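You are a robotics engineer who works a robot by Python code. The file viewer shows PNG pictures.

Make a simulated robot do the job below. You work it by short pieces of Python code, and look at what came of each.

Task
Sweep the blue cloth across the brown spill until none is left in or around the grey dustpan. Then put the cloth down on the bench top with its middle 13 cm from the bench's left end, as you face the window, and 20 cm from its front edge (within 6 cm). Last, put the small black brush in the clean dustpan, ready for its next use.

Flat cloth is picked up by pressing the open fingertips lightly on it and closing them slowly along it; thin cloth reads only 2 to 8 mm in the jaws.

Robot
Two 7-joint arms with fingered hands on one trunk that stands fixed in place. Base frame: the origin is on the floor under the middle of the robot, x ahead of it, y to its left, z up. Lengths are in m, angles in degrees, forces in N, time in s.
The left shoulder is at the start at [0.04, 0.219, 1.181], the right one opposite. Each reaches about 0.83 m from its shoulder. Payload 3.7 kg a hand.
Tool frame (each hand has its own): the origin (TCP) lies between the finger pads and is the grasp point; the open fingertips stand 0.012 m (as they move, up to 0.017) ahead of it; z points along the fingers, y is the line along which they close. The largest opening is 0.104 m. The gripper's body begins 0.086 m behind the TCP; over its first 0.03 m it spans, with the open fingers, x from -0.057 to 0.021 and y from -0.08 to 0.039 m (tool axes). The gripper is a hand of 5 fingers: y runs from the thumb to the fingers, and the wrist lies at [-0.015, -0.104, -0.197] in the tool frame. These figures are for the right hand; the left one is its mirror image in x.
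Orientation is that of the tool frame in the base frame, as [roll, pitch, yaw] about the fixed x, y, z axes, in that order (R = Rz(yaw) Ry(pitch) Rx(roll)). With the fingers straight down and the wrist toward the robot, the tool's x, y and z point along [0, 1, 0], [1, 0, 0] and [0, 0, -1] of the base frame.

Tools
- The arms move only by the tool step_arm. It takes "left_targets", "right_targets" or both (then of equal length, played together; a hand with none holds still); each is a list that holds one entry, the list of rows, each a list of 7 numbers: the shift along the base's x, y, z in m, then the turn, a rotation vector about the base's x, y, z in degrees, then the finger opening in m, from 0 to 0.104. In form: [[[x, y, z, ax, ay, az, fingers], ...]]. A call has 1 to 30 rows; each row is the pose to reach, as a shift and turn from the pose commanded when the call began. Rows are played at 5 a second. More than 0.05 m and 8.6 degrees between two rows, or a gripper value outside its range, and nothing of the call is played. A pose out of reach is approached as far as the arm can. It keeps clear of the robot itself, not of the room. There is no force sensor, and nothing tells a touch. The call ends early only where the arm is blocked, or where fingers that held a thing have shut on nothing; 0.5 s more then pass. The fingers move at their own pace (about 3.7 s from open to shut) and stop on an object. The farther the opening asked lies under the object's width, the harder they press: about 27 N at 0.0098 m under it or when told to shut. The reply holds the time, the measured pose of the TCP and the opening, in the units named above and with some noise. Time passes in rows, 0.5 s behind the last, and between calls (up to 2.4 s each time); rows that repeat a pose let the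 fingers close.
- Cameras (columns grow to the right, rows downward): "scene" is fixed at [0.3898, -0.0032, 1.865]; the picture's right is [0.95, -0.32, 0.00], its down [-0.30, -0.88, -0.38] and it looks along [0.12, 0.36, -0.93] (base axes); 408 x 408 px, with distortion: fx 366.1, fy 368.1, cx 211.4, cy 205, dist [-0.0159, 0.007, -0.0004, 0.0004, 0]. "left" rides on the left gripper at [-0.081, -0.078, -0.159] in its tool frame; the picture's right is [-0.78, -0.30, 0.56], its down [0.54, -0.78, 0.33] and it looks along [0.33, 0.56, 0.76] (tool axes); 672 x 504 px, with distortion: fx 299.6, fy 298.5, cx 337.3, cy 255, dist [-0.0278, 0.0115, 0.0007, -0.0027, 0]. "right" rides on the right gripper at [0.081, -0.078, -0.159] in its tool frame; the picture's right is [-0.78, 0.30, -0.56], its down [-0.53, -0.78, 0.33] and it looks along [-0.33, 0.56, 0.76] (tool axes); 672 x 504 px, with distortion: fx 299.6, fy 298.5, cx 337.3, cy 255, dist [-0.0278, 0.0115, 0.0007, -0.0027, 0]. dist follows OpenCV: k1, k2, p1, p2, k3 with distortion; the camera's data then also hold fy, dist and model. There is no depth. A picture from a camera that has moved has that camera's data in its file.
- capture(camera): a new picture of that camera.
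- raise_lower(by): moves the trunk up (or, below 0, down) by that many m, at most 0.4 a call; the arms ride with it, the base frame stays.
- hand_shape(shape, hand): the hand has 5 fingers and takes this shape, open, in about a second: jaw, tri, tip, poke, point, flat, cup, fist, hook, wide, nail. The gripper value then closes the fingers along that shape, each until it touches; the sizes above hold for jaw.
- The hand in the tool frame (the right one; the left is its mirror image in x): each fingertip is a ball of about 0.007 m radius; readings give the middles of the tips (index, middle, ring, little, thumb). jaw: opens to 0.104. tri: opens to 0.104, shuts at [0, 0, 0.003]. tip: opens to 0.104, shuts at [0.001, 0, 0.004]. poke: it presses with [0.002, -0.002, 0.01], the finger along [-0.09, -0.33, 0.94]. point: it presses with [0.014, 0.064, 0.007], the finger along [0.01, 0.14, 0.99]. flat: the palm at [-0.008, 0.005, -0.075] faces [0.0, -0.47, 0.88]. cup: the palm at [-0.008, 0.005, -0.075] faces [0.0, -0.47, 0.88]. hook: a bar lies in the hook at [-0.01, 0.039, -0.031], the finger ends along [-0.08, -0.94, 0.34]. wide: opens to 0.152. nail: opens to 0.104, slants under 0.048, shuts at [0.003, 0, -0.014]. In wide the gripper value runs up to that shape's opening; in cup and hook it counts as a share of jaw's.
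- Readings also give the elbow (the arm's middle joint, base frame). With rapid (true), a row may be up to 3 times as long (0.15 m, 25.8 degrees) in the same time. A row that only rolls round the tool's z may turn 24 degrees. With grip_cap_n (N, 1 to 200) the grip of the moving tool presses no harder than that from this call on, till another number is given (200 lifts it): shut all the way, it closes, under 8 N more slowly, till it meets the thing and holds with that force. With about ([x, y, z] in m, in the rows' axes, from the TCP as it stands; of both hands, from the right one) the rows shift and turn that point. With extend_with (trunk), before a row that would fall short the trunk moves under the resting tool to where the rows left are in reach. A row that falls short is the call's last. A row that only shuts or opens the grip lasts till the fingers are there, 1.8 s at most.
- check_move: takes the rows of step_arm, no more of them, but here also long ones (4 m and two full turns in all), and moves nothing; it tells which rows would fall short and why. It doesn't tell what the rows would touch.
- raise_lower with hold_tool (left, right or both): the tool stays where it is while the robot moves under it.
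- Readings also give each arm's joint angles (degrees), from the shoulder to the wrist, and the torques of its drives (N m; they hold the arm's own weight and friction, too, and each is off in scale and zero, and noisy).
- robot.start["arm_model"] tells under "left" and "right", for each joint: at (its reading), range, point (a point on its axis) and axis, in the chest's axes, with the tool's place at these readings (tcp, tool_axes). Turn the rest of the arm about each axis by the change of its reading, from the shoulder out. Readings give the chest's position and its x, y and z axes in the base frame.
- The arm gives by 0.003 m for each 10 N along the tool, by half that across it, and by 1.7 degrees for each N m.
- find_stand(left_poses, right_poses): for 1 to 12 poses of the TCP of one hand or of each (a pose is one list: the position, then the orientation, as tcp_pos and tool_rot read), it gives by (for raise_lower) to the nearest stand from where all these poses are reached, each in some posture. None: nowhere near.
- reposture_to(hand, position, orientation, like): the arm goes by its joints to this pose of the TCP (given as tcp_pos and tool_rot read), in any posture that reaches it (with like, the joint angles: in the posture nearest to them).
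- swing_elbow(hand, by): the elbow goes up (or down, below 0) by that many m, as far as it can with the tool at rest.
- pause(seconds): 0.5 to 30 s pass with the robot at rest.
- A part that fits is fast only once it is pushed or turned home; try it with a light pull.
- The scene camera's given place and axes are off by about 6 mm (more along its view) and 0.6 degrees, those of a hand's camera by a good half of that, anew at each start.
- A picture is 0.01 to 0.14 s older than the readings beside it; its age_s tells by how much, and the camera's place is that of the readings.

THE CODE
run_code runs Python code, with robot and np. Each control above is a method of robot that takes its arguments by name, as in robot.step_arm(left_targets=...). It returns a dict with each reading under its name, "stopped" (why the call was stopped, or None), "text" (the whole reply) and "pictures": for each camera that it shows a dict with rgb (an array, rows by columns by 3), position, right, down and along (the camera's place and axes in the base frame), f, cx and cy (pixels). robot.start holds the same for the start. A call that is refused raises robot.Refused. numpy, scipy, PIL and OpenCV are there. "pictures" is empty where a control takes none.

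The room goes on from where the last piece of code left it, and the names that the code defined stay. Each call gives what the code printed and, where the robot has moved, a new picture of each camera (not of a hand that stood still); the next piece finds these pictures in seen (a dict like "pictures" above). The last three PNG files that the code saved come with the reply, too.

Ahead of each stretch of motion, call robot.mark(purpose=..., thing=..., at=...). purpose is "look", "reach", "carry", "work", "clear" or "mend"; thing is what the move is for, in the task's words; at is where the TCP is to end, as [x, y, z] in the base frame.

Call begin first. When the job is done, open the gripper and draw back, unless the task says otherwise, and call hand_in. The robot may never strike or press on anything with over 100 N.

Request:
begin()

```text
The code runs in /workdir/runs/start0.
time: 0.0
left_tcp_pos: [0.3638, 0.4498, 1.2125]
left_tool_rot: [180.0, 0.2, 89.9]
left_gripper_width: 0.1038
left_shape: jaw
left_fingertips: [[-0.0058, 0.0571, 0.0035], [0.0111, 0.0587, 0.0038], [0.0275, 0.0605, 0.0004], [0.0435, 0.0568, -0.0187], [0.0, -0.059, 0.0024]]
left_joint angles: [24.2, 97.8, 16.4, 105.9, 98.2, -91.3, 17.9]
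left_joint torques: [4.47, 8.28, 4.53, -1.77, -0.42, 1.17, 0.02]
left_elbow: [0.0375, 0.5327, 1.2325]
right_tcp_pos: [0.4267, 0.0063, 1.2173]
right_tool_rot: [180.0, 0.0, 90.0]
right_gripper_width: 0.1038
right_shape: jaw
right_fingertips: [[0.0055, 0.0568, 0.0032], [-0.0104, 0.058, 0.004], [-0.0286, 0.058, -0.0003], [-0.0432, 0.0577, -0.0183], [0.0001, -0.059, 0.002]]
right_joint angles: [126.4, 18.1, -86.1, 100.9, -89.9, 93.6, -97.2]
right_joint torques: [10.79, 0.6, 3.99, -1.75, -1.13, -0.14, 0.03]
right_elbow: [0.287, -0.2989, 1.3657]
trunk travel left (down, up): [-0.418, 0.054]
chest position: [0.0006, 0.0021, 1.1802]
chest axes: [[1.0, 0.0, -0.0012], [0.0, 1.0, -0.002], [0.0012, 0.002, 1.0]]
at 0 s; pictures: scene, right, left
```

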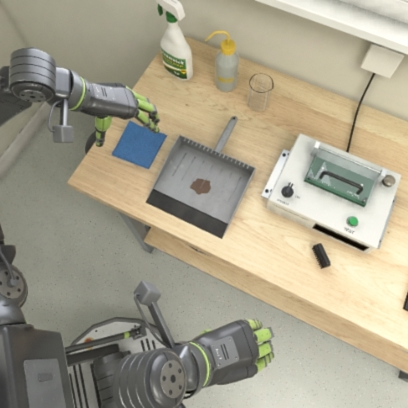

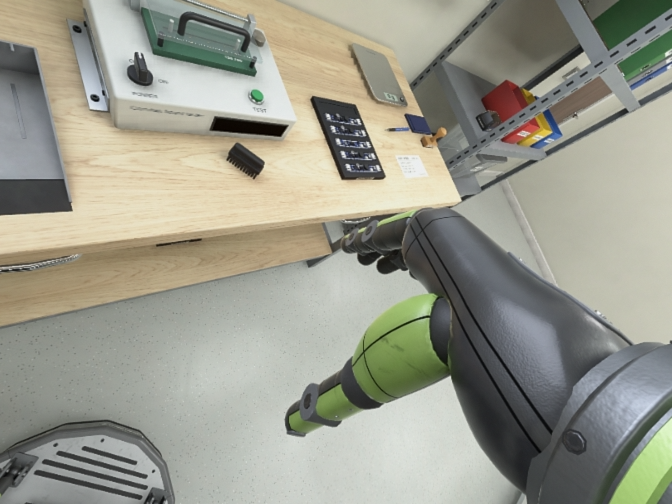

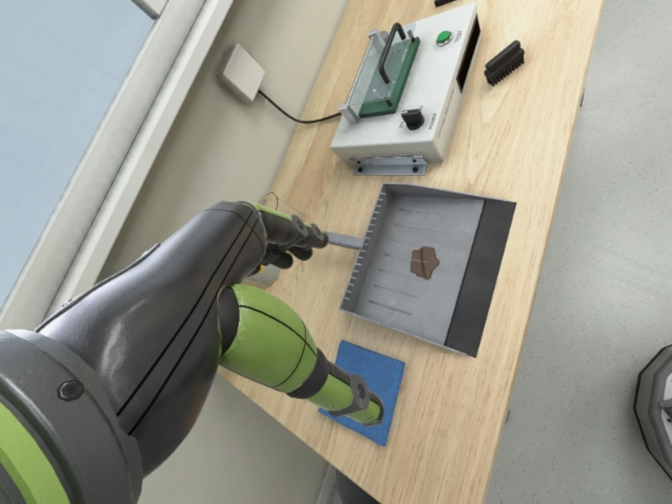

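```python
import numpy as np, cv2
from PIL import Image
S=robot.start
print(S.keys())
for k,p in S['pictures'].items():
    print(k,{a:(b if a!='rgb' else b.shape) for a,b in p.items()})
print(S['arm_model'])
P0=S['pictures']
def sv(p,name,box=None,s=3):
    im=Image.fromarray(p['rgb'].astype(np.uint8))
    if box: im=im.crop(box)
    im=im.resize((int(im.width*s),int(im.height*s)),Image.BICUBIC); im.save(name)
sv(P0['scene'],'s.png',None,3)
sv(P0['left'],'l.png',None,2)
sv(P0['right'],'r.png',None,2)
```

```text
dict_keys(['stopped', 'text', 'time', 'left_tcp_pos', 'left_tool_rot', 'left_gripper_width', 'left_shape', 'left_fingertips', 'left_joint angles', 'left_joint torques', 'left_elbow', 'right_tcp_pos', 'right_tool_rot', 'right_gripper_width', 'right_shape', 'right_fingertips', 'right_joint angles', 'right_joint torques', 'right_elbow', 'trunk travel left (down, up)', 'chest position', 'chest axes', 'pictures', 'arm_model'])
scene {'position': array([ 0.3898, -0.0032,  1.865 ]), 'right': array([ 0.9464, -0.323 ,  0.    ]), 'down': array([-0.2994, -0.8771, -0.3755]), 'along': array([ 0.1213,  0.3554, -0.9268]), 'f': 366.1, 'cx': 211.4, 'cy': 205.0, 'fy': 368.1, 'dist': array([-0.0159,  0.007 , -0.0004,  0.0004,  0.    ]), 'model': 'radial', 'age_s': 0.048, 'rgb': (408, 408, 3)}
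right {'position': array([0.3479, 0.0862, 1.3736]), 'right': array([ 0.2976, -0.7755,  0.5568]), 'down': array([-0.7761, -0.5362, -0.3319]), 'along': array([ 0.556 , -0.3334, -0.7615]), 'f': 299.6, 'cx': 337.3, 'cy': 255.0, 'fy': 298.5, 'dist': array([-0.0278,  0.0115,  0.0007, -0.0027,  0.    ]), 'model': 'radial', 'age_s': 0.026, 'rgb': (504, 672, 3)}
left {'position': array([0.2881, 0.3683, 1.3728]), 'right': array([-0.2962, -0.7775, -0.5548]), 'down': array([-0.7769,  0.534 , -0.3336]), 'along': array([ 0.5556,  0.3323, -0.7622]), 'f': 299.6, 'cx': 337.3, 'cy': 255.0, 'fy': 298.5, 'dist': array([-0.0278,  0.0115,  0.0007, -0.0027,  0.    ]), 'model': 'radial', 'age_s': 0.044, 'rgb': (504, 672, 3)}
{'left': {'at': [24.24, 97.8, 16.42, 105.92, 98.25, -91.31, 17.94], 'range': [[-66.0, 170.0], [-23.0, 147.0], [-147.0, 147.0], [2.0, 144.0], [-164.0, 164.0], [-115.0, 115.0], [-172.0, 172.0]], 'point': [[0.0386, 0.1483, 0.0009], [0.0386, 0.2168, 0.0011], [0.0333, 0.3111, 0.013], [0.036, 0.5302, 0.0539], [0.1089, 0.52, 0.1153], [0.2573, 0.4583, 0.2329], [0.2904, 0.4584, 0.189]], 'axis': [[0.0, -1.0, -0.002], [0.9113, -0.0008, 0.4117], [0.0559, -0.9905, -0.1256], [0.6489, 0.1317, -0.7494], [-0.745, 0.3098, -0.5907], [-0.2459, -0.9508, -0.1885], [-0.6029, -0.0023, 0.7978]], 'slides': [False, False, False, False, False, False, False], 'tcp': [0.362, 0.4439, 0.0357], 'tool_axes': [[0.0001, 1.0, 0.0029], [1.0, -0.0001, 0.0014], [0.0014, 0.0029, -1.0]]}, 'right': {'at': [126.43, 18.1, -86.15, 100.9, -89.86, 93.63, -97.16], 'range': [[-66.0, 170.0], [-23.0, 147.0], [-147.0, 147.0], [2.0, 144.0], [-164.0, 164.0], [-115.0, 115.0], [-172.0, 172.0]], 'point': [[0.0386, -0.153, 0.0003], [0.0386, -0.2215, 0.0002], [0.1113, -0.2512, 0.0539], [0.2851, -0.3014, 0.1841], [0.3067, -0.2112, 0.2082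], [0.3188, -0.0142, 0.234], [0.352, -0.014, 0.1901]], 'axis': [[0.0, -1.0, -0.002], [0.5948, 0.0016, -0.8039], [0.7641, -0.3118, 0.5647], [-0.6102, -0.0654, 0.7895], [0.061, 0.9897, 0.1292], [-0.7913, 0.1268, -0.5981], [0.6033, 0.0029, -0.7975]], 'slides': [False, False, False, False, False, False, False], 'tcp': [0.4236, 0.0015, 0.037], 'tool_axes': [[0.0, 1.0, 0.0037], [1.0, 0.0, 0.0018], [0.0018, 0.0037, -1.0]]}}
at 0 s; pictures: s.png, l.png, r.png
```

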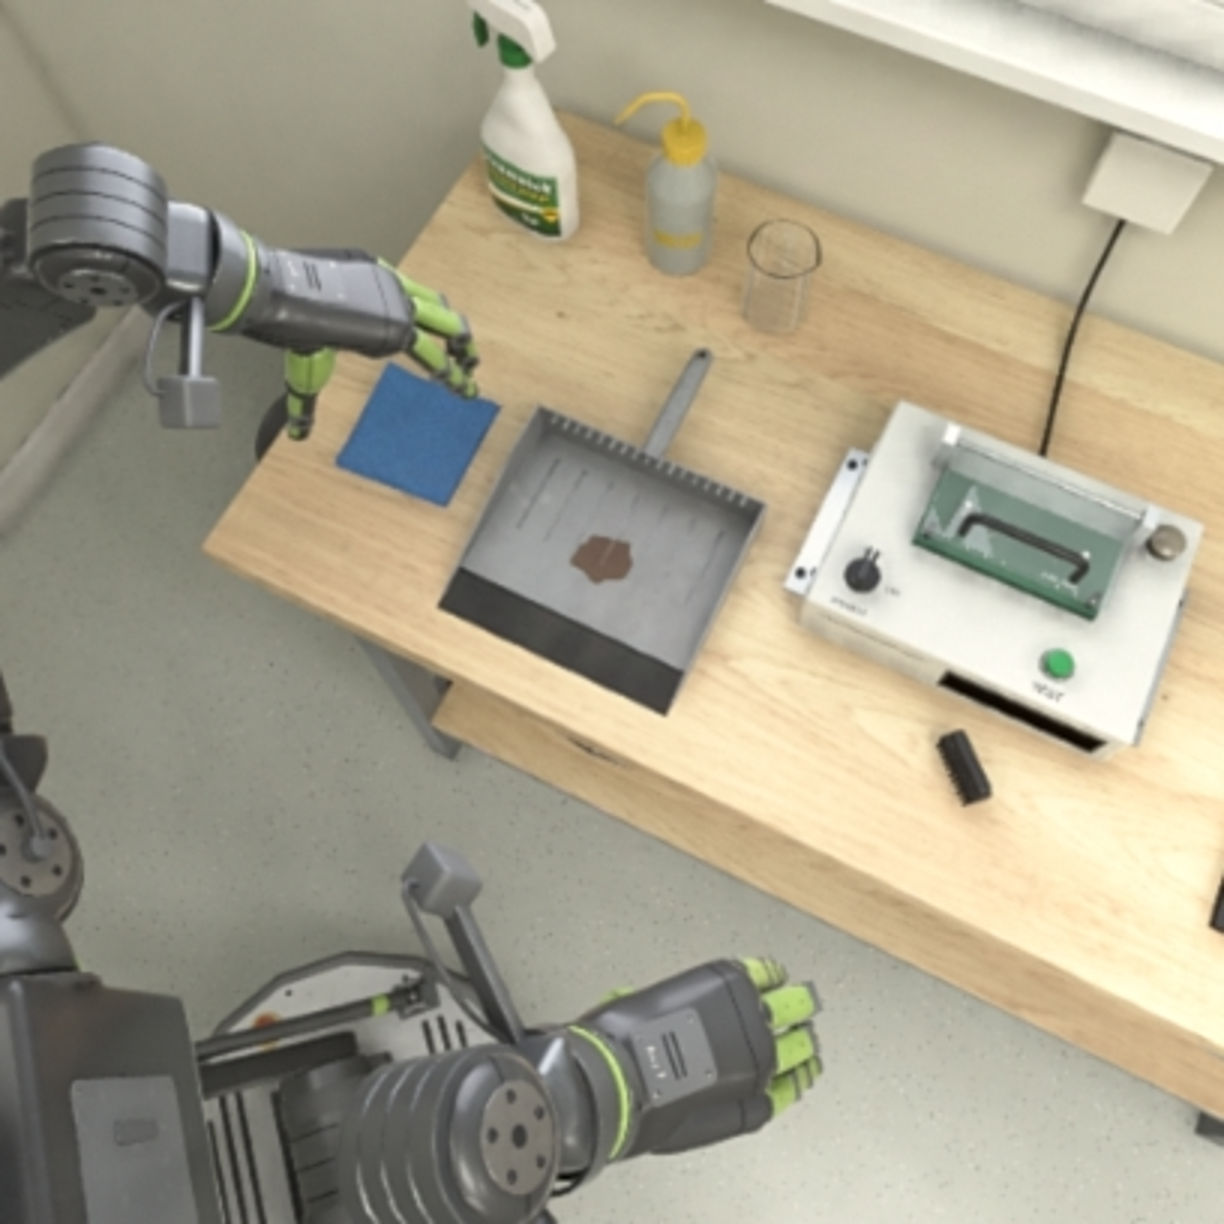

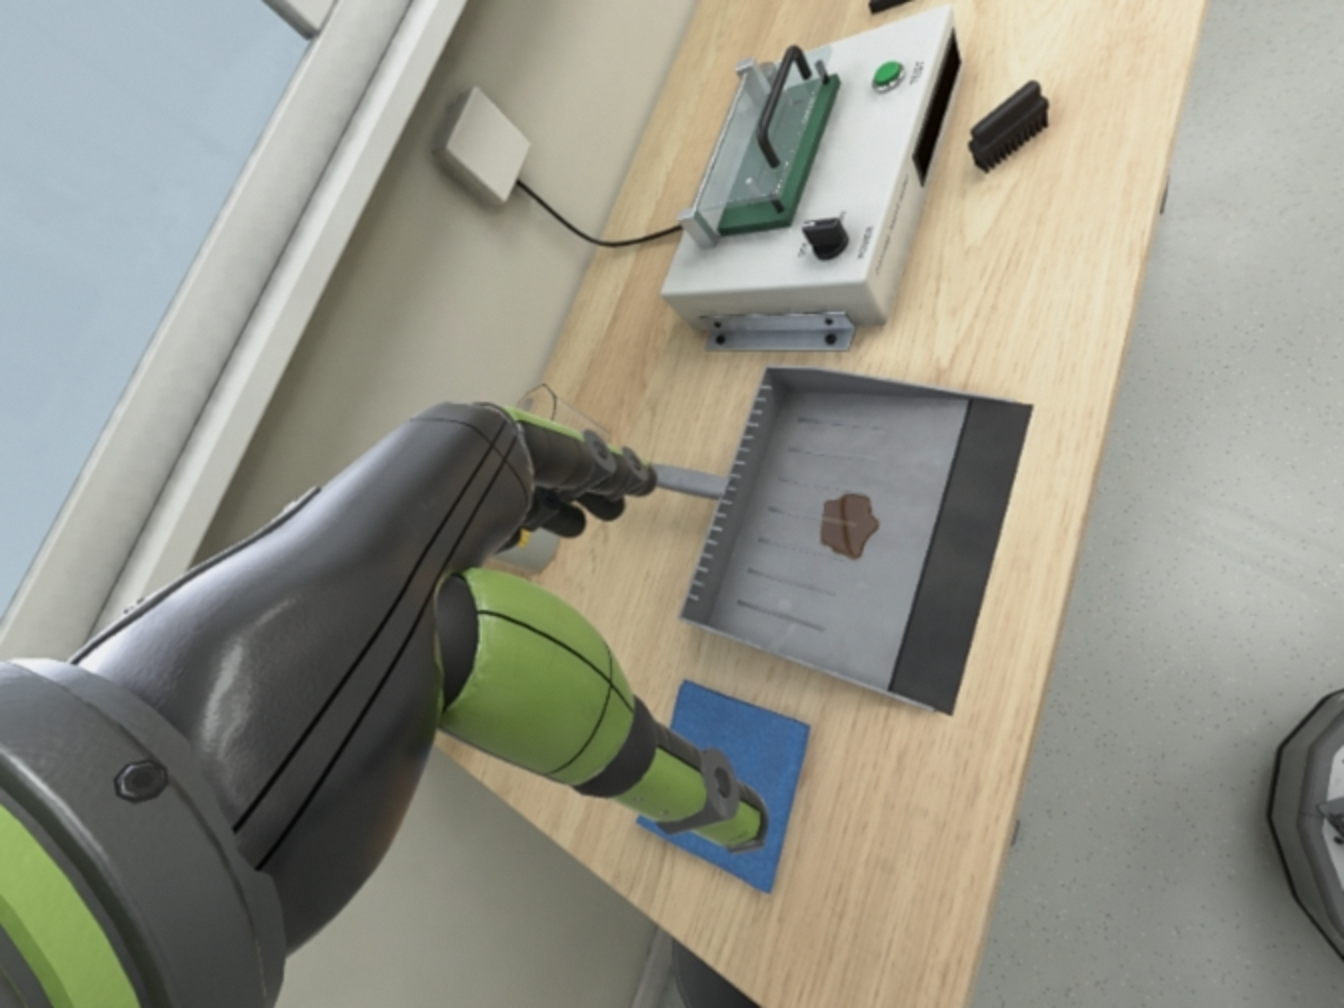

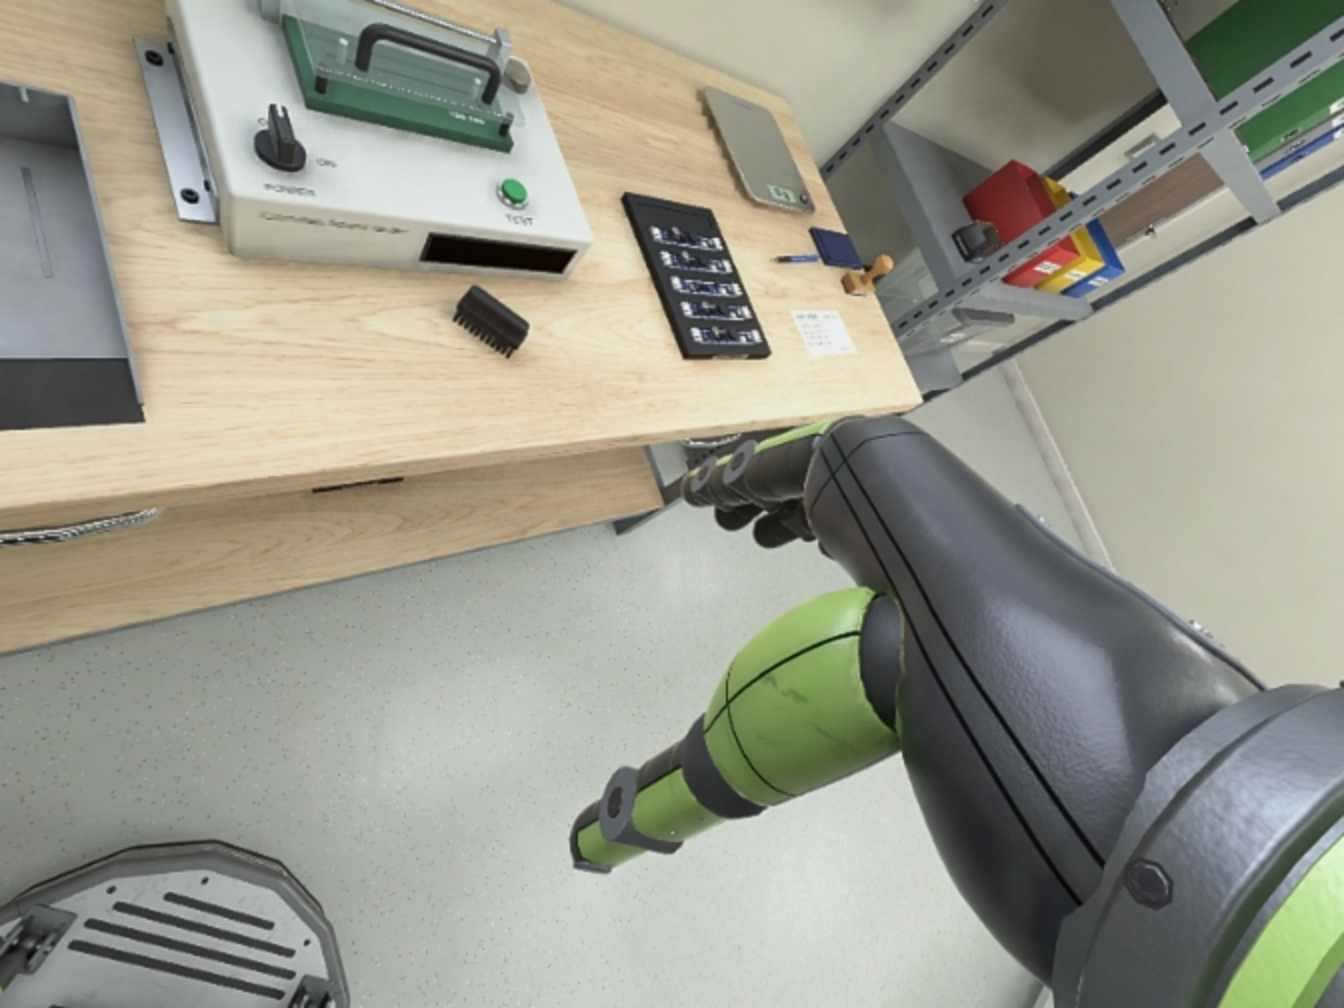

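```python
def K(p): return np.array([[p['f'],0,p['cx']],[0,p['fy'],p['cy']],[0,0,1.]])
def ray(p,uv):
    n=cv2.undistortPoints(np.array([[uv]],float),K(p),np.array(p['dist']))[0,0]
    d=np.array(p['right'])*n[0]+np.array(p['down'])*n[1]+np.array(p['along'])
    return np.array(p['position']),d/np.linalg.norm(d)
def onz(p,uv,z):
    o,d=ray(p,uv); return o+d*(z-o[2])/d[2]
def proj(p,X):
    X=np.atleast_2d(np.array(X,float))
    R=np.array([p['right'],p['down'],p['along']])
    c=(X-np.array(p['position']))@R.T
    return cv2.projectPoints(c,np.zeros(3),np.zeros(3),K(p),np.array(p['dist']))[0][:,0]
def tri(obs):
    A=np.zeros((3,3));b=np.zeros(3);L=[]
    for p,uv in obs:
        o,d=ray(p,uv);M=np.eye(3)-np.outer(d,d);A+=M;b+=M@o;L.append((o,M))
    X=np.linalg.solve(A,b)
    return X,[float(np.linalg.norm(M@(X-o))) for o,M in L]
np.set_printoptions(precision=4,suppress=True)
s,l,r=P0['scene'],P0['left'],P0['right']
def sv(p,name,box=None,s=3,grid=20):
    a=p['rgb'].astype(np.uint8)
    if box is None: box=(0,0,a.shape[1],a.shape[0])
    a=a[box[1]:box[3],box[0]:box[2]]
    a=cv2.resize(a,None,fx=s,fy=s,interpolation=cv2.INTER_CUBIC).copy()
    if grid:
        for x in range((box[0]//grid+1)*grid,box[2],grid):
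            X=int((x-box[0]+.5)*s);cv2.line(a,(X,0),(X,8),(255,0,0),1);cv2.putText(a,str(x),(X-12,20),0,.4,(255,0,0),1)
        for y in range((box[1]//grid+1)*grid,box[3],grid):
            Y=int((y-box[1]+.5)*s);cv2.line(a,(0,Y),(8,Y),(255,0,0),1);cv2.putText(a,str(y),(10,Y+4),0,.4,(255,0,0),1)
    Image.fromarray(a).save(name)
S3=lambda x,y:((x+.5)/3-.5,(y+.5)/3-.5)
S2=lambda x,y:((x+.5)/2-.5,(y+.5)/2-.5)
for n,o in dict(lipR=[(s,S3(666,714)),(l,S2(1033,405)),(r,S2(144,421))],
  lipL=[(s,S3(439,607)),(l,S2(952,714))],
  backR=[(s,S3(765,504)),(l,S2(767,367)),(r,S2(73,96))],
  backL=[(s,S3(540,406)),(l,S2(681,618))],
  clothFR=[(s,S3(446,506)),(l,S2(810,725))],
  clothFL=[(s,S3(336,464)),(l,S2(771,893))],
  clothBR=[(s,S3(501,405)),(l,S2(684,681))],
  spill=[(s,S3(602,559)),(l,S2(848,525))],
  green=[(s,S3(1058,662)),(l,S2(887,73)),(r,S2(514,191))],
  screwF=[(s,S3(801,573)),(l,S2(831,339)),(r,S2(190,196))],
  screwB=[(s,S3(851,465)),(l,S2(720,339)),(r,S2(154,58))],
  brush=[(s,S3(965,767)),(l,S2(1008,125)),(r,S2(493,320))]).items():
    print(n,*tri(o))
sv(s,'s.png',(60,100,280,260),5)
sv(l,'l.png',(300,160,560,460),4)
sv(r,'r.png',(190,110,310,200),8)
```

```text
lipR [0.5118 0.262  0.9069] [0.0028512401245691, 0.006933876396419982, 0.007429902604250176]
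lipL [0.3454 0.4276 0.9211] [0.002447110267310137, 0.0024471102673102444]
backR [0.6621 0.4121 0.9527] [0.0024273744274494182, 0.006036693901960719, 0.005817923034714271]
backL [0.4908 0.575  0.9661] [3.65218869105849e-05, 3.652188691033953e-05]
clothFR [0.3778 0.5192 0.9344] [0.0009000256094205678, 0.0009000256094205312]
clothFL [0.29   0.5847 0.9534] [9.892169683455457e-05, 9.892169683461384e-05]
clothBR [0.4585 0.6139 0.9254] [0.0009988681754210832, 0.0009988681754210225]
spill [0.5035 0.4243 0.9242] [0.002323045167881642, 0.0023230451678816068]
green [0.835  0.1787 0.9831] [0.0017007895240340489, 0.008718922732382325, 0.007287223440105854]
screwF [0.6789 0.3521 0.9114] [0.0011454911004119086, 0.00686872473549146, 0.006711846442607153]
screwB [0.7689 0.4435 0.9137] [0.0010225820895008904, 0.007186902871228411, 0.007082838787327896]
brush [0.7408 0.1295 0.9295] [0.002038948154559455, 0.008867811118801121, 0.006932797545886259]
at 0 s; pictures: s.png, l.png, r.png
```

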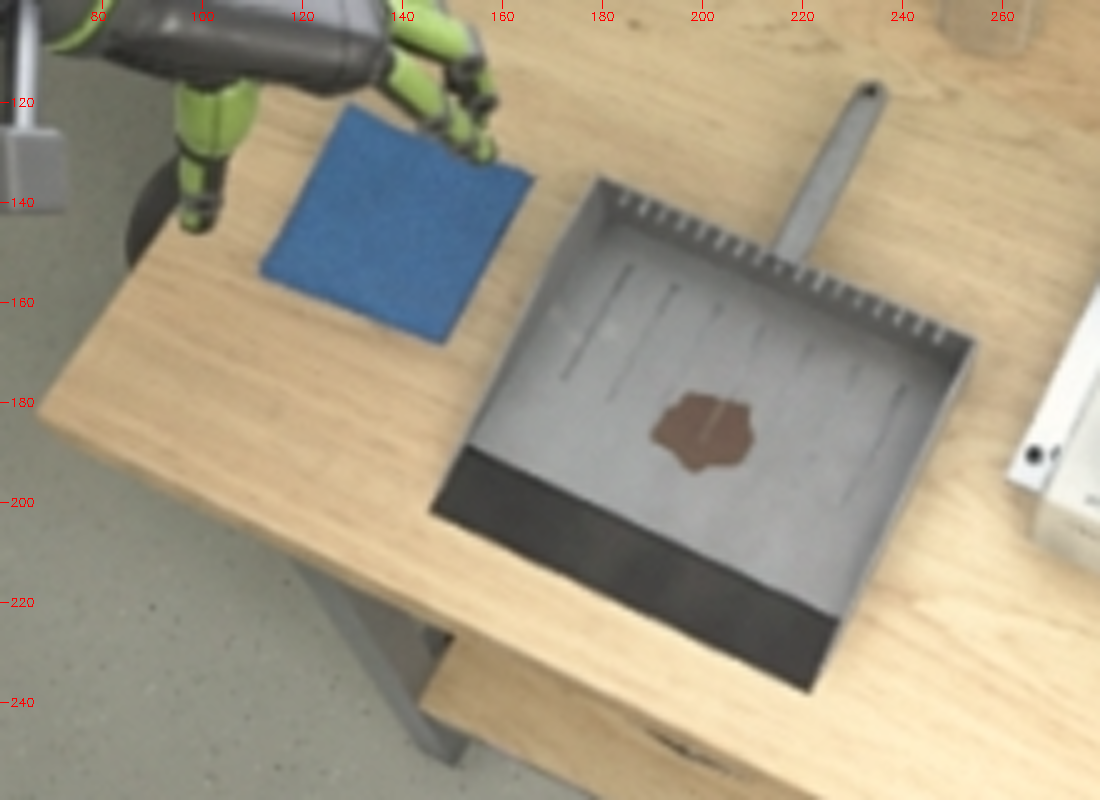

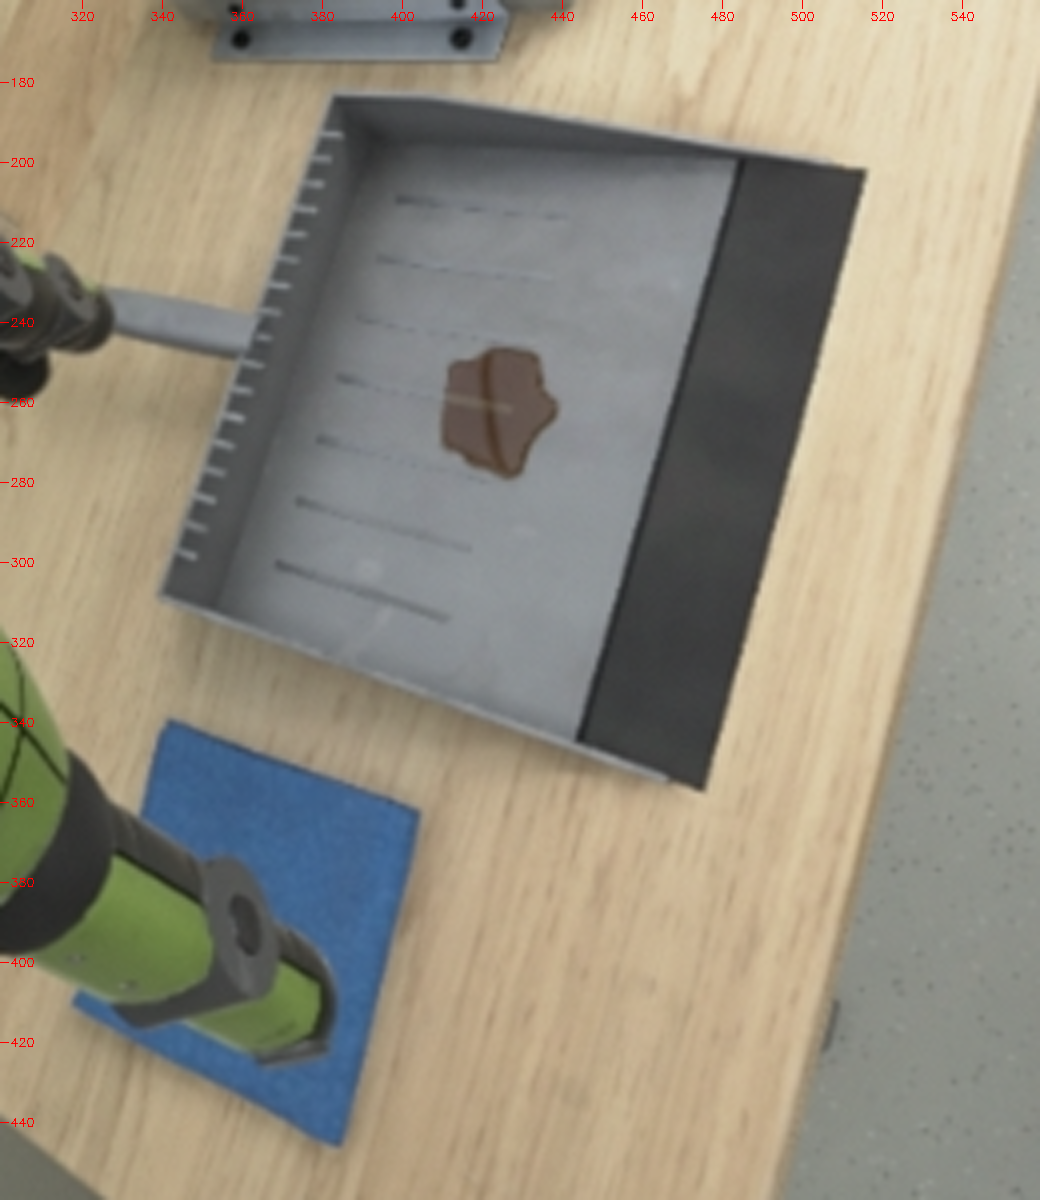

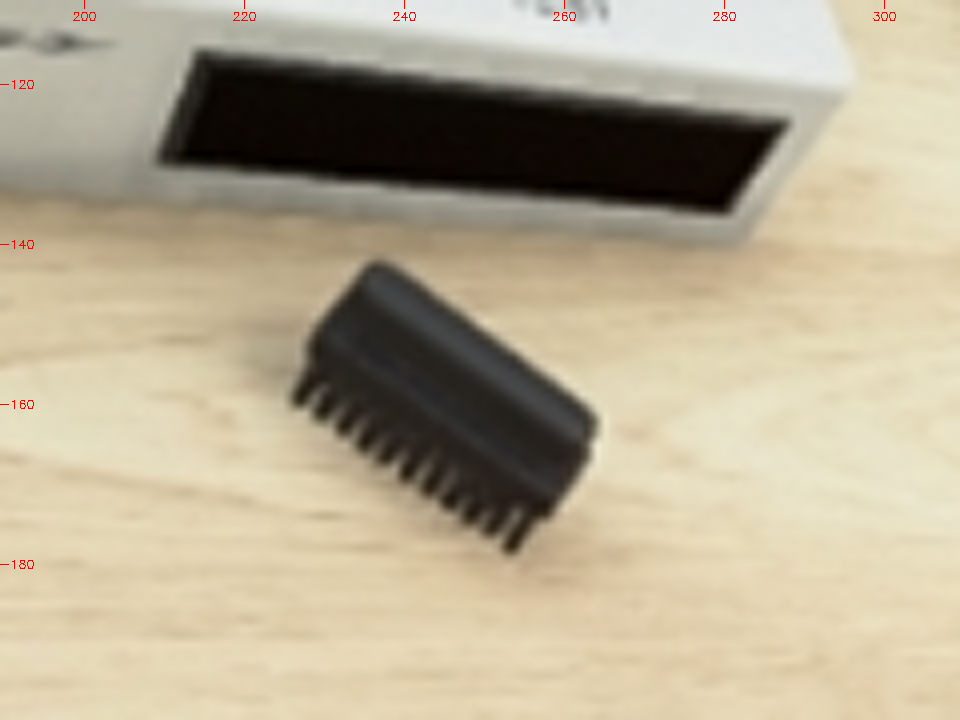

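```python
def cap(c,n=1):
    ps=[robot.capture(camera=c) for i in range(n)]
    global last
    last=ps[-1]
    ps=[q['pictures'][c] for q in ps]
    p=dict(ps[0])
    for k in ['position','right','down','along']: p[k]=np.mean([q[k] for q in ps],0)
    p['rgb']=np.mean([q['rgb'].astype(float) for q in ps],0)
    if n>1: print(c,'pos sd',np.std([q['position'] for q in ps],0))
    return p
s0=cap('scene',4);l0=cap('left',4);r0=cap('right',4)
print(last['text'])
print(l0['position'],r0['position'])
sv(s0,'s.png',(240,120,408,290),6,10)
sv(l0,'l.png',(320,0,560,210),5,10)
sv(r0,'r.png',(0,0,310,230),4,10)
```

```text
scene pos sd [0. 0. 0.]
left pos sd [0. 0. 0.]
right pos sd [0. 0. 0.]
taken
[0.2881 0.3683 1.3728] [0.3479 0.0862 1.3736]
at 0 s; pictures: s.png, l.png, r.png
```

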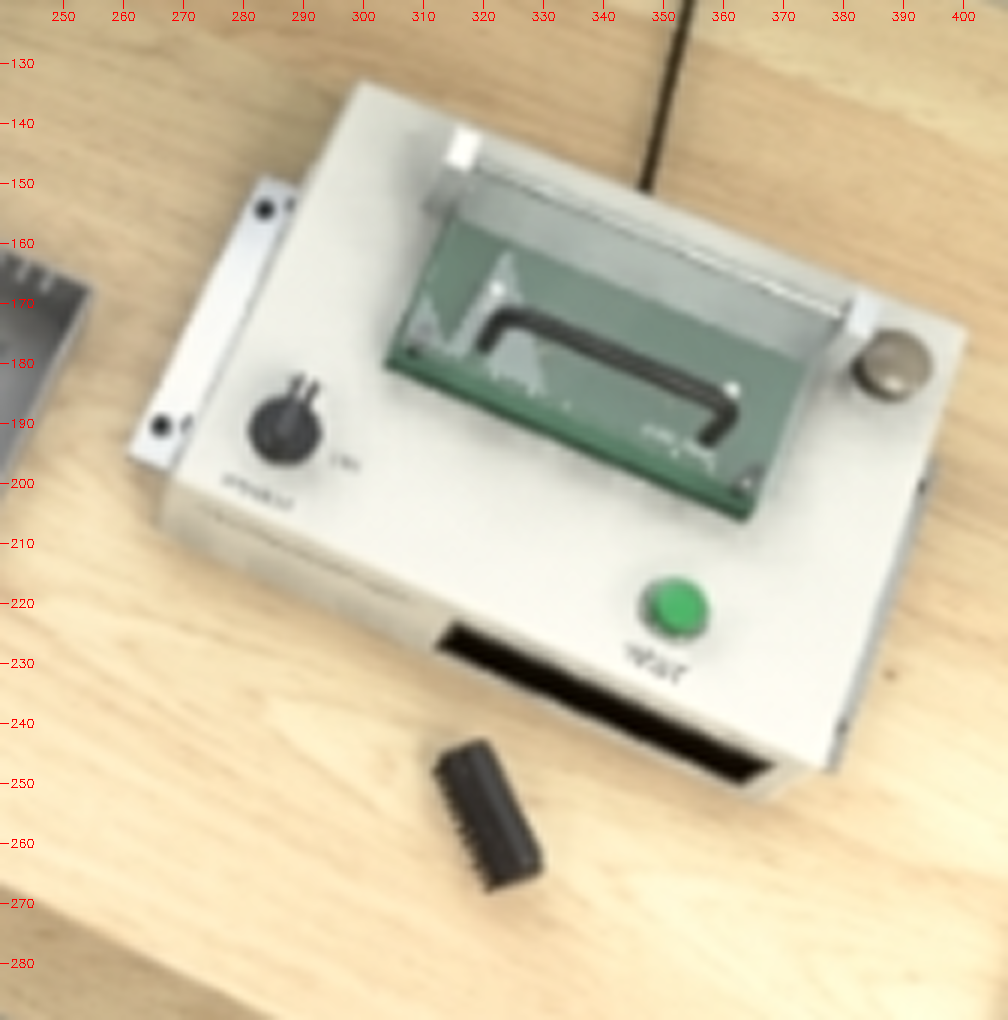

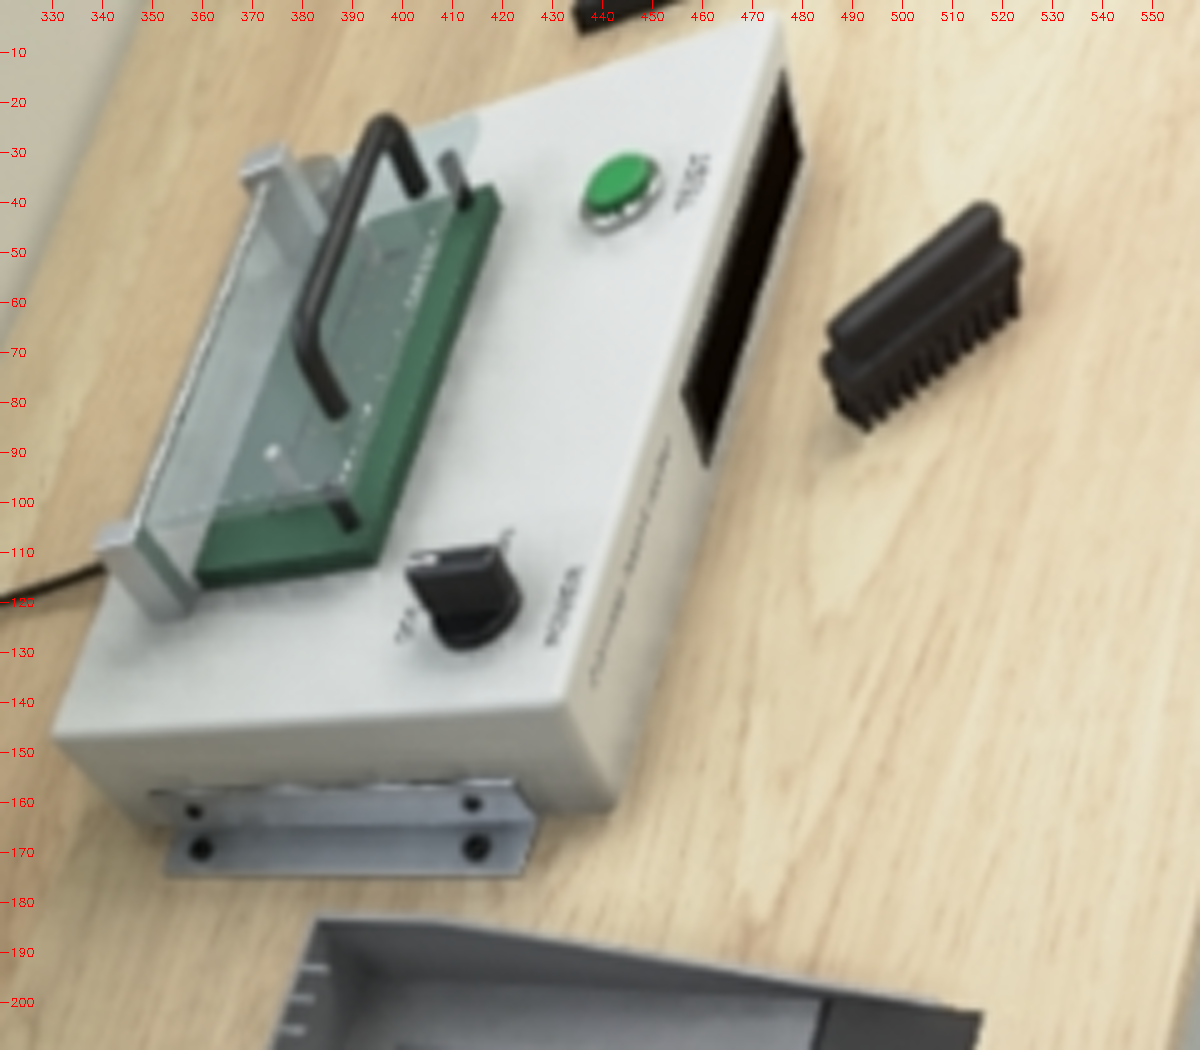

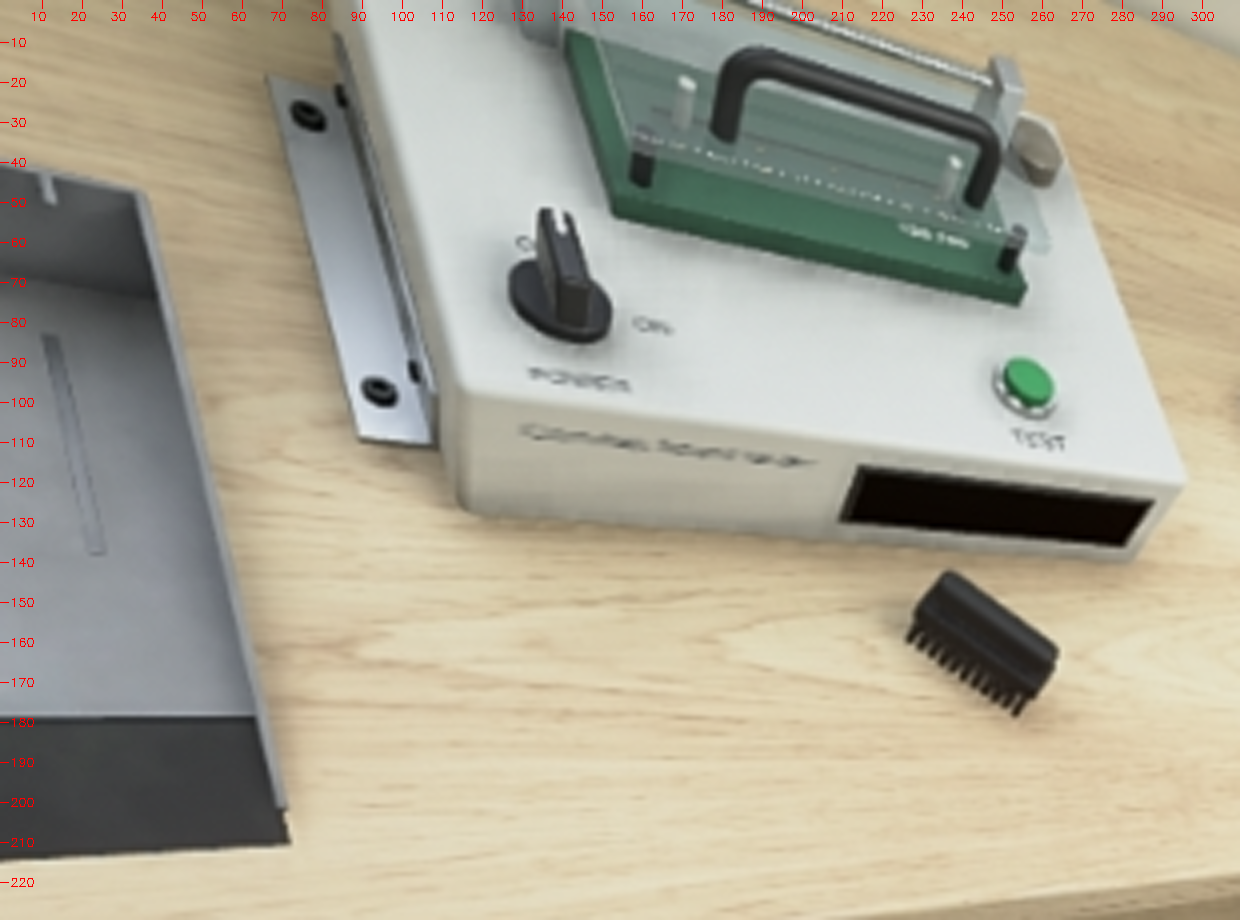

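```python
from scipy.optimize import least_squares
from scipy.spatial.transform import Rotation as Ro
def C(x0,y0,s): return lambda x,y:(x0+(x+.5)/s-.5,y0+(y+.5)/s-.5)
sa=C(60,100,5);sb=C(240,120,6);la=C(300,160,4);lb=C(320,0,5);ra=C(0,0,4)
views={'s0':('scene',s0),'l0':('left',l0),'r0':('right',r0)}
obs={
'lipR':{'s0':sa(810,694),'l0':la(867,170),'r0':ra(290,843)},
'lipL':{'s0':sa(429,511),'l0':la(705,792)},
'lipR2':{'s0':sa(839,620),'l0':la(738,160),'r0':ra(255,716)},
'lipL2':{'s0':sa(468,445),'l0':la(576,740)},
'backR':{'s0':sa(976,341),'l0':la(333,95),'r0':ra(146,191)},
'backL':{'s0':sa(598,176),'l0':la(159,596)},
'clothFR':{'s0':sa(443,345),'l0':la(421,812)},
'clothFL':{'s0':sa(259,272),'l0':la(341,1148)},
'clothBR':{'s0':sa(536,177),'l0':la(168,719)},
'clothBL':{'s0':sa(349,103),'l0':la(71,1003)},
'screwF':{'s0':sb(161,426),'l0':lb(476,847),'r0':ra(379,391)},
'screwB':{'s0':sb(264,209),'l0':lb(201,849),'r0':ra(308,115)},
'brkF':{'s0':sb(128,454),'l0':lb(522,877),'r0':ra(358,439)},
'brkB':{'s0':sb(260,176),'l0':lb(164,877),'r0':ra(266,75)},
'green':{'s0':sb(677,605),'l0':lb(620,181),'r0':ra(1028,380)},
'dispTL':{'s0':sb(456,620),'l0':lb(681,391),'r0':ra(857,464)},
'dispBL':{'s0':sb(433,645),'l0':lb(706,468),'r0':ra(838,522)},
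'dispTR':{'s0':sb(776,765),'l0':lb(784,68),'r0':ra(1156,500)},
'dispBR':{'s0':sb(742,787),'l0':lb(803,157),'r0':ra(1125,547)},
'pinL':{'s0':sb(497,288),'l0':lb(272,452),'r0':ra(686,81)},
}
flat={'lipR':.001,'lipL':.001,'clothFR':.003,'clothFL':.003,'clothBR':.003,'clothBL':.003,'brkF':.002,'brkB':.002}
def adj(p,e,dv=np.zeros(6)):
    q=dict(p);R=np.array([p['right'],p['down'],p['along']]).T
    R2=Ro.from_rotvec(dv[3:]).as_matrix()@R@Ro.from_rotvec(e[3:]).as_matrix()
    q['position']=np.array(p['position'])+R@e[:3]+dv[:3];q['right'],q['down'],q['along']=R2.T
    return q
def BA():
    names=list(obs);cams=['scene','left','right'];vs=[v for v in views if views[v][0]!='scene']
    X0=np.array([tri([(views[v][1],uv) for v,uv in obs[n].items()])[0] for n in names])
    nv=len(vs)
    def un(x): return x[:18].reshape(3,6),x[18],x[19:19+6*nv].reshape(nv,6),x[19+6*nv:].reshape(-1,3)
    sig=np.array([[.004,.004,.007]+[np.radians(.45)]*3,[.0025]*3+[np.radians(.3)]*3,[.0025]*3+[np.radians(.3)]*3])
    def VV(E,D): return {v:adj(p,E[cams.index(c)],D[vs.index(v)] if v in vs else np.zeros(6)) for v,(c,p) in views.items()}
    def f(x):
        E,z,D,X=un(x);res=list((E/sig).ravel())+list((D/np.array([.0007]*3+[.0015]*3)).ravel());V=VV(E,D)
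        for v in V:
            ii=[i for i,n in enumerate(names) if v in obs[n]]
            if ii: res+=list(((proj(V[v],X[ii])-np.array([obs[names[i]][v] for i in ii]))/.5).ravel())
        for n,h in flat.items(): res.append((X[names.index(n),2]-z-h)/.001)
        return np.array(res)
    o=least_squares(f,np.r_[np.zeros(18),.91,np.zeros(6*nv),X0.ravel()],x_scale=.01)
    E,z,D,X=un(o.x);cov=np.linalg.inv(o.jac.T@o.jac)
    print('cost',2*o.cost,'dof',len(o.fun)-len(o.x),'z',z,'+-',cov[18,18]**.5);print(np.c_[E[:,:3],np.degrees(E[:,3:])])
    return dict(zip(cams,E)),z,dict(zip(names,X)),VV(E,D)
E,ZB,X,V=BA()
for n in X: print(n,X[n])
sc=V['s0']
for n,uv in dict(FL=S3(203,547),BL=S3(530,104),F1=S3(700,803),F2=S3(1220,1042),L1=S3(470,168)).items(): print(n,onz(sc,uv,ZB))
for uv in [S2(1207,0),S2(1103,450),S2(972,1000),S2(760,1005),S2(445,738)]: print(onz(V['l0'],uv,ZB))
```

```text
cost 35.793969798276045 dof 53 z 0.8966037826925732 +- 0.005754405047080943
[[ 0.0015  0.0004 -0.0025 -0.1569  0.1885 -0.3092]
 [ 0.0028  0.0021 -0.0011 -0.2603  0.156   0.3853]
 [ 0.     -0.0034 -0.0001  0.0353  0.3228  0.0706]]
lipR [0.5148 0.2602 0.8972]
lipL [0.3428 0.432  0.8975]
lipR2 [0.5457 0.2936 0.9018]
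lipL2 [0.3762 0.4629 0.9021]
backR [0.669  0.4133 0.9437]
backL [0.4945 0.584  0.9466]
clothFR [0.3784 0.531  0.8996]
clothFL [0.2842 0.6131 0.8995]
clothBR [0.4627 0.6248 0.8996]
clothBL [0.3698 0.715  0.8999]
screwF [0.6836 0.3523 0.9042]
screwB [0.7761 0.445  0.9048]
brkF [0.6635 0.3456 0.8987]
brkB [0.7844 0.4671 0.8989]
green [0.841  0.1762 0.9776]
dispTL [0.7573 0.2068 0.9533]
dispBL [0.7577 0.2066 0.9156]
dispTR [0.8616 0.1022 0.9531]
dispBR [0.8614 0.1022 0.9161]
pinL [0.8202 0.3305 1.0023]
FL [0.1425 0.5658 0.8966]
BL [0.6087 1.0129 0.8966]
F1 [0.5178 0.1753 0.8966]
F2 [ 0.8594 -0.1505  0.8966]
L1 [0.5163 0.9418 0.8966]
[ 0.7441 -0.0394  0.8966]
[0.4564 0.2472 0.8966]
[0.1943 0.5067 0.8966]
[0.223  0.6514 0.8966]
[0.5446 0.9538 0.8966]
at 0 s; pictures: none, as the robot has not moved
```

```python
A_=tri([(V['s0'],sb(474,748)),(V['l0'],lb(840,328)),(V['r0'],ra(949,580))]);B_=tri([(V['s0'],sb(527,870)),(V['l0'],lb(982,210)),(V['r0'],ra(1048,650))])
print(A_,B_)
print('bristle',onz(V['r0'],ra(909,640),ZB),onz(V['r0'],ra(1017,715),ZB),onz(V['l0'],lb(866,430),ZB),onz(V['l0'],lb(1016,316),ZB),onz(V['l0'],lb(840,411),ZB))
for uv in [(448,362),(490,348),(537,352),(558,409),(512,478),(443,446)]: print('spill',onz(V['l0'],la(*uv),ZB+.004))
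print('rib',tri([(V['l0'],la(397,201)),(V['r0'],ra(50,335)),(V['s0'],sa(906,384))]),tri([(V['l0'],la(570,217)),(V['r0'],ra(97,554)),(V['s0'],sa(841,506))]))
print('handle',onz(V['s0'],sa(871,90),.95))
def Rt(az,lean=0,roll=0):
    # az: heading of tool y; lean: fingers tipped forward along heading
    R=Ro.from_euler('xyz',[180,0,90+az],degrees=True)
    return R*Ro.from_euler('x',-lean,degrees=True)*Ro.from_euler('y',roll,degrees=True)
def pose(p,R): return list(map(float,p))+list(map(float,R.as_euler('xyz',degrees=True)))
print(Rt(0,20).as_matrix())
bc=(A_[0]+B_[0])/2;d=B_[0]-A_[0];print(bc,np.degrees(np.arctan2(d[1],d[0])),np.linalg.norm(d))
for lean in [0,10,20]:
    print(lean,robot.find_stand(left_poses=[pose([.374,.621,.91],Rt(48)),pose([.51,.43,.915],Rt(45)),pose([bc[0],bc[1],.925],Rt(5,lean)),pose([.51,.43,.93],Rt(25,lean))])['text'])
print(robot.find_stand(right_poses=[pose([.52,.29,.915],Rt(45,10))])['text'])
```

```text
(array([0.7473, 0.1533, 0.9386]), [0.0009573475495997869, 0.0011257085740215209, 0.0006647231799395992]) (array([0.7471, 0.1   , 0.9398]), [0.004126593427997501, 0.002197880843631557, 0.0020792434897521053])
bristle [0.7404 0.1552 0.8966] [0.7412 0.0974 0.8966] [0.742  0.1554 0.8966] [0.7418 0.0977 0.8966] [0.758  0.1557 0.8966]
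spill [0.5405 0.4354 0.9006]
spill [0.5353 0.4168 0.9006]
spill [0.5217 0.401  0.9006]
spill [0.4946 0.406  0.9006]
spill [0.4788 0.4362 0.9006]
spill [0.5073 0.455  0.9006]
rib (array([0.6298, 0.4194, 0.8993]), [0.00090685982717507, 0.00036945054570488293, 0.001013264620436406]) (array([0.5687, 0.3591, 0.8993]), [0.00041798152496213474, 0.0005902494846851467, 0.0004971327841430803])
handle [0.6659 0.587  0.95  ]
[[ 0.      0.9397  0.342 ]
 [ 1.     -0.     -0.    ]
 [-0.      0.342  -0.9397]]
[0.7472 0.1267 0.9392] -90.20968063629375 0.05327197347828001
0 by: None
10 by: -0.1
20 by: -0.1
by: -0.1
at 0 s; pictures: scene
```

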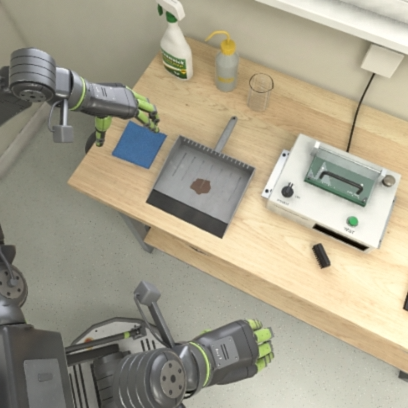

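```python
from scipy.spatial.transform import Slerp
cmd={'left':[np.array([.3638,.4490,1.2135]),Rt(0),.104],'right':[np.array([.426,.0055,1.216]),Rt(0),.104]}
def rows_of(h,poses):
    p0,R0,_=cmd[h]
    return [[*map(float,np.array(p)-p0),*map(float,(R*R0.inv()).as_rotvec(degrees=True)),float(g)] for p,R,g in poses]
def chk(h,poses): return robot.check_move(**{h+'_targets':[rows_of(h,poses)]})['text']
print(chk('left',[([.374,.621,1.0],Rt(48),.06),([.374,.621,.91],Rt(48),.06),([.374,.621,1.02],Rt(48),.0),([.51,.43,1.02],Rt(45),0),([.54,.46,.91],Rt(45),0),([.47,.39,.91],Rt(45),0)]))
for lean in [10,15,20,25,30]:
    print(lean,chk('left',[([.374,.621,1.0],Rt(48),.06),([.6,.3,1.05],Rt(20,lean),.06),([.74,.122,1.0],Rt(0,lean),.05),([.748,.122,.925],Rt(0,lean),.05)]))
print(chk('right',[([.52,.29,1.0],Rt(45,10),.06),([.52,.29,.915],Rt(45,10),.06)]))
print(chk('right',[([.52,.29,1.0],Rt(45,25),.06),([.52,.29,.915],Rt(45,25),.06)]))
```

```text
every row is in reach
left fingertips at the last pose, as now bent (base frame): [[0.515, 0.425, 0.908], [0.504, 0.438, 0.907], [0.493, 0.451, 0.911], [0.48, 0.459, 0.93], [0.428, 0.347, 0.909]]
10 every row is in reach
left fingertips at the last pose, as now bent (base frame): [[0.806, 0.114, 0.933], [0.807, 0.131, 0.932], [0.807, 0.148, 0.936], [0.801, 0.163, 0.955], [0.69, 0.12, 0.914]]
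15 every row is in reach
left fingertips at the last pose, as now bent (base frame): [[0.805, 0.114, 0.938], [0.806, 0.131, 0.937], [0.806, 0.148, 0.942], [0.798, 0.163, 0.959], [0.691, 0.12, 0.909]]
20 every row is in reach
left fingertips at the last pose, as now bent (base frame): [[0.803, 0.114, 0.943], [0.805, 0.131, 0.942], [0.804, 0.148, 0.947], [0.795, 0.163, 0.963], [0.693, 0.12, 0.904]]
25 every row is in reach
left fingertips at the last pose, as now bent (base frame): [[0.802, 0.114, 0.948], [0.803, 0.131, 0.947], [0.802, 0.148, 0.951], [0.792, 0.163, 0.967], [0.695, 0.12, 0.899]]
30 every row is in reach
left fingertips at the last pose, as now bent (base frame): [[0.8, 0.114, 0.952], [0.801, 0.131, 0.952], [0.8, 0.148, 0.956], [0.788, 0.163, 0.971], [0.698, 0.12, 0.895]]
every row is in reach
right fingertips at the last pose, as now bent (base frame): [[0.556, 0.335, 0.923], [0.569, 0.323, 0.922], [0.58, 0.311, 0.926], [0.587, 0.297, 0.945], [0.478, 0.249, 0.904]]
every row is in reach
right fingertips at the last pose, as now bent (base frame): [[0.553, 0.332, 0.938], [0.566, 0.321, 0.937], [0.577, 0.308, 0.941], [0.581, 0.29, 0.957], [0.482, 0.252, 0.889]]
at 0 s; pictures: scene
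```

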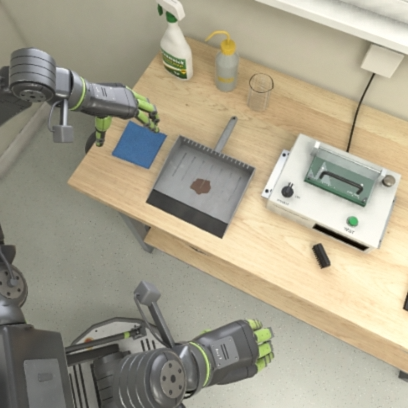

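```python
LOG=[]
def play(left=None,right=None,**kw):
    a={}
    if left: a['left_targets']=[rows_of('left',left)]
    if right: a['right_targets']=[rows_of('right',right)]
    o=robot.step_arm(**a,**kw);LOG.append(o)
    for h,ps in (('left',left),('right',right)):
        if ps:
            if o['stopped'] is None: cmd[h]=[np.array(ps[-1][0],float),ps[-1][1],ps[-1][2]]
            else: cmd[h]=[np.array(o[h+'_tcp_pos']),Ro.from_euler('xyz',o[h+'_tool_rot'],degrees=True),ps[-1][2]]
    print('stopped',o['stopped']);print(o['text'])
    return o
def line(a,b,n,ease=True):
    out=[];sl=Slerp([0,1],Ro.concatenate([a[1],b[1]]))
    for i in range(1,n+1):
        t=i/n
        if ease: t=.35*t+.65*(3*t*t-2*t**3)
        t=min(t,1.)
        out.append((np.array(a[0])*(1-t)+np.array(b[0])*t,sl(t),a[2]*(1-t)+b[2]*t))
    return out
def bez(a,ctrl,b,n):
    from math import comb
    P=np.array([a[0],*ctrl,b[0]],float);m=len(P)-1;out=[];sl=Slerp([0,1],Ro.concatenate([a[1],b[1]]))
    for i in range(1,n+1):
        t=i/n;t=min(1.,.35*t+.65*(3*t*t-2*t**3))
        out.append((sum(comb(m,k)*t**k*(1-t)**(m-k)*P[k] for k in range(m+1)),sl(t),a[2]*(1-t)+b[2]*t))
    return out
robot.mark(purpose='reach',thing='blue cloth',at=[.377,.618,.91])
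o=play(left=bez(cmd['left'],[[.375,.61,1.1]],([.377,.618,.965],Rt(48),.06),12))
l1=o['pictures'].get('left') or cap('left')
sv(l1,'l.png',None,2)
```

```text
stopped None
time: 3.5
left_tcp_pos: [0.3765, 0.6174, 0.9661]
left_tool_rot: [-179.8, 0.3, 137.8]
left_gripper_width: 0.0596
left_shape: jaw
left_fingertips: [[-0.006, 0.037, 0.0045], [0.0119, 0.0373, 0.004], [0.0272, 0.0372, -0.0003], [0.0424, 0.0396, -0.0117], [0.0, -0.038, 0.0032]]
left_joint angles: [-0.7, 54.4, 35.3, 102.1, 33.8, -93.4, 29.7]
left_joint torques: [4.55, 10.02, 3.89, 3.4, -0.51, 1.0, 0.03]
left_elbow: [0.0537, 0.484, 1.0073]
right_tcp_pos: [0.4266, 0.0063, 1.2172]
right_tool_rot: [-179.9, 0.1, 90.0]
right_gripper_width: 0.1038
right_shape: jaw
right_fingertips: [[0.0055, 0.0568, 0.0032], [-0.0104, 0.058, 0.004], [-0.0286, 0.058, -0.0003], [-0.0432, 0.0577, -0.0183], [0.0001, -0.059, 0.002]]
right_joint angles: [126.4, 18.1, -86.2, 101.0, -89.9, 93.6, -97.1]
right_joint torques: [10.73, 0.65, 4.02, -2.05, -1.09, -0.13, 0.04]
right_elbow: [0.2897, -0.2995, 1.3648]
left joints allow a turn about the tool's z of: [120.0, -60.0]
trunk travel left (down, up): [-0.418, 0.054]
chest position: [0.0022, 0.002, 1.1816]
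chest axes: [[1.0, 0.0, -0.0013], [0.0, 1.0, -0.0021], [0.0013, 0.0021, 1.0]]
at 4 s; pictures: scene, left, l.png
```

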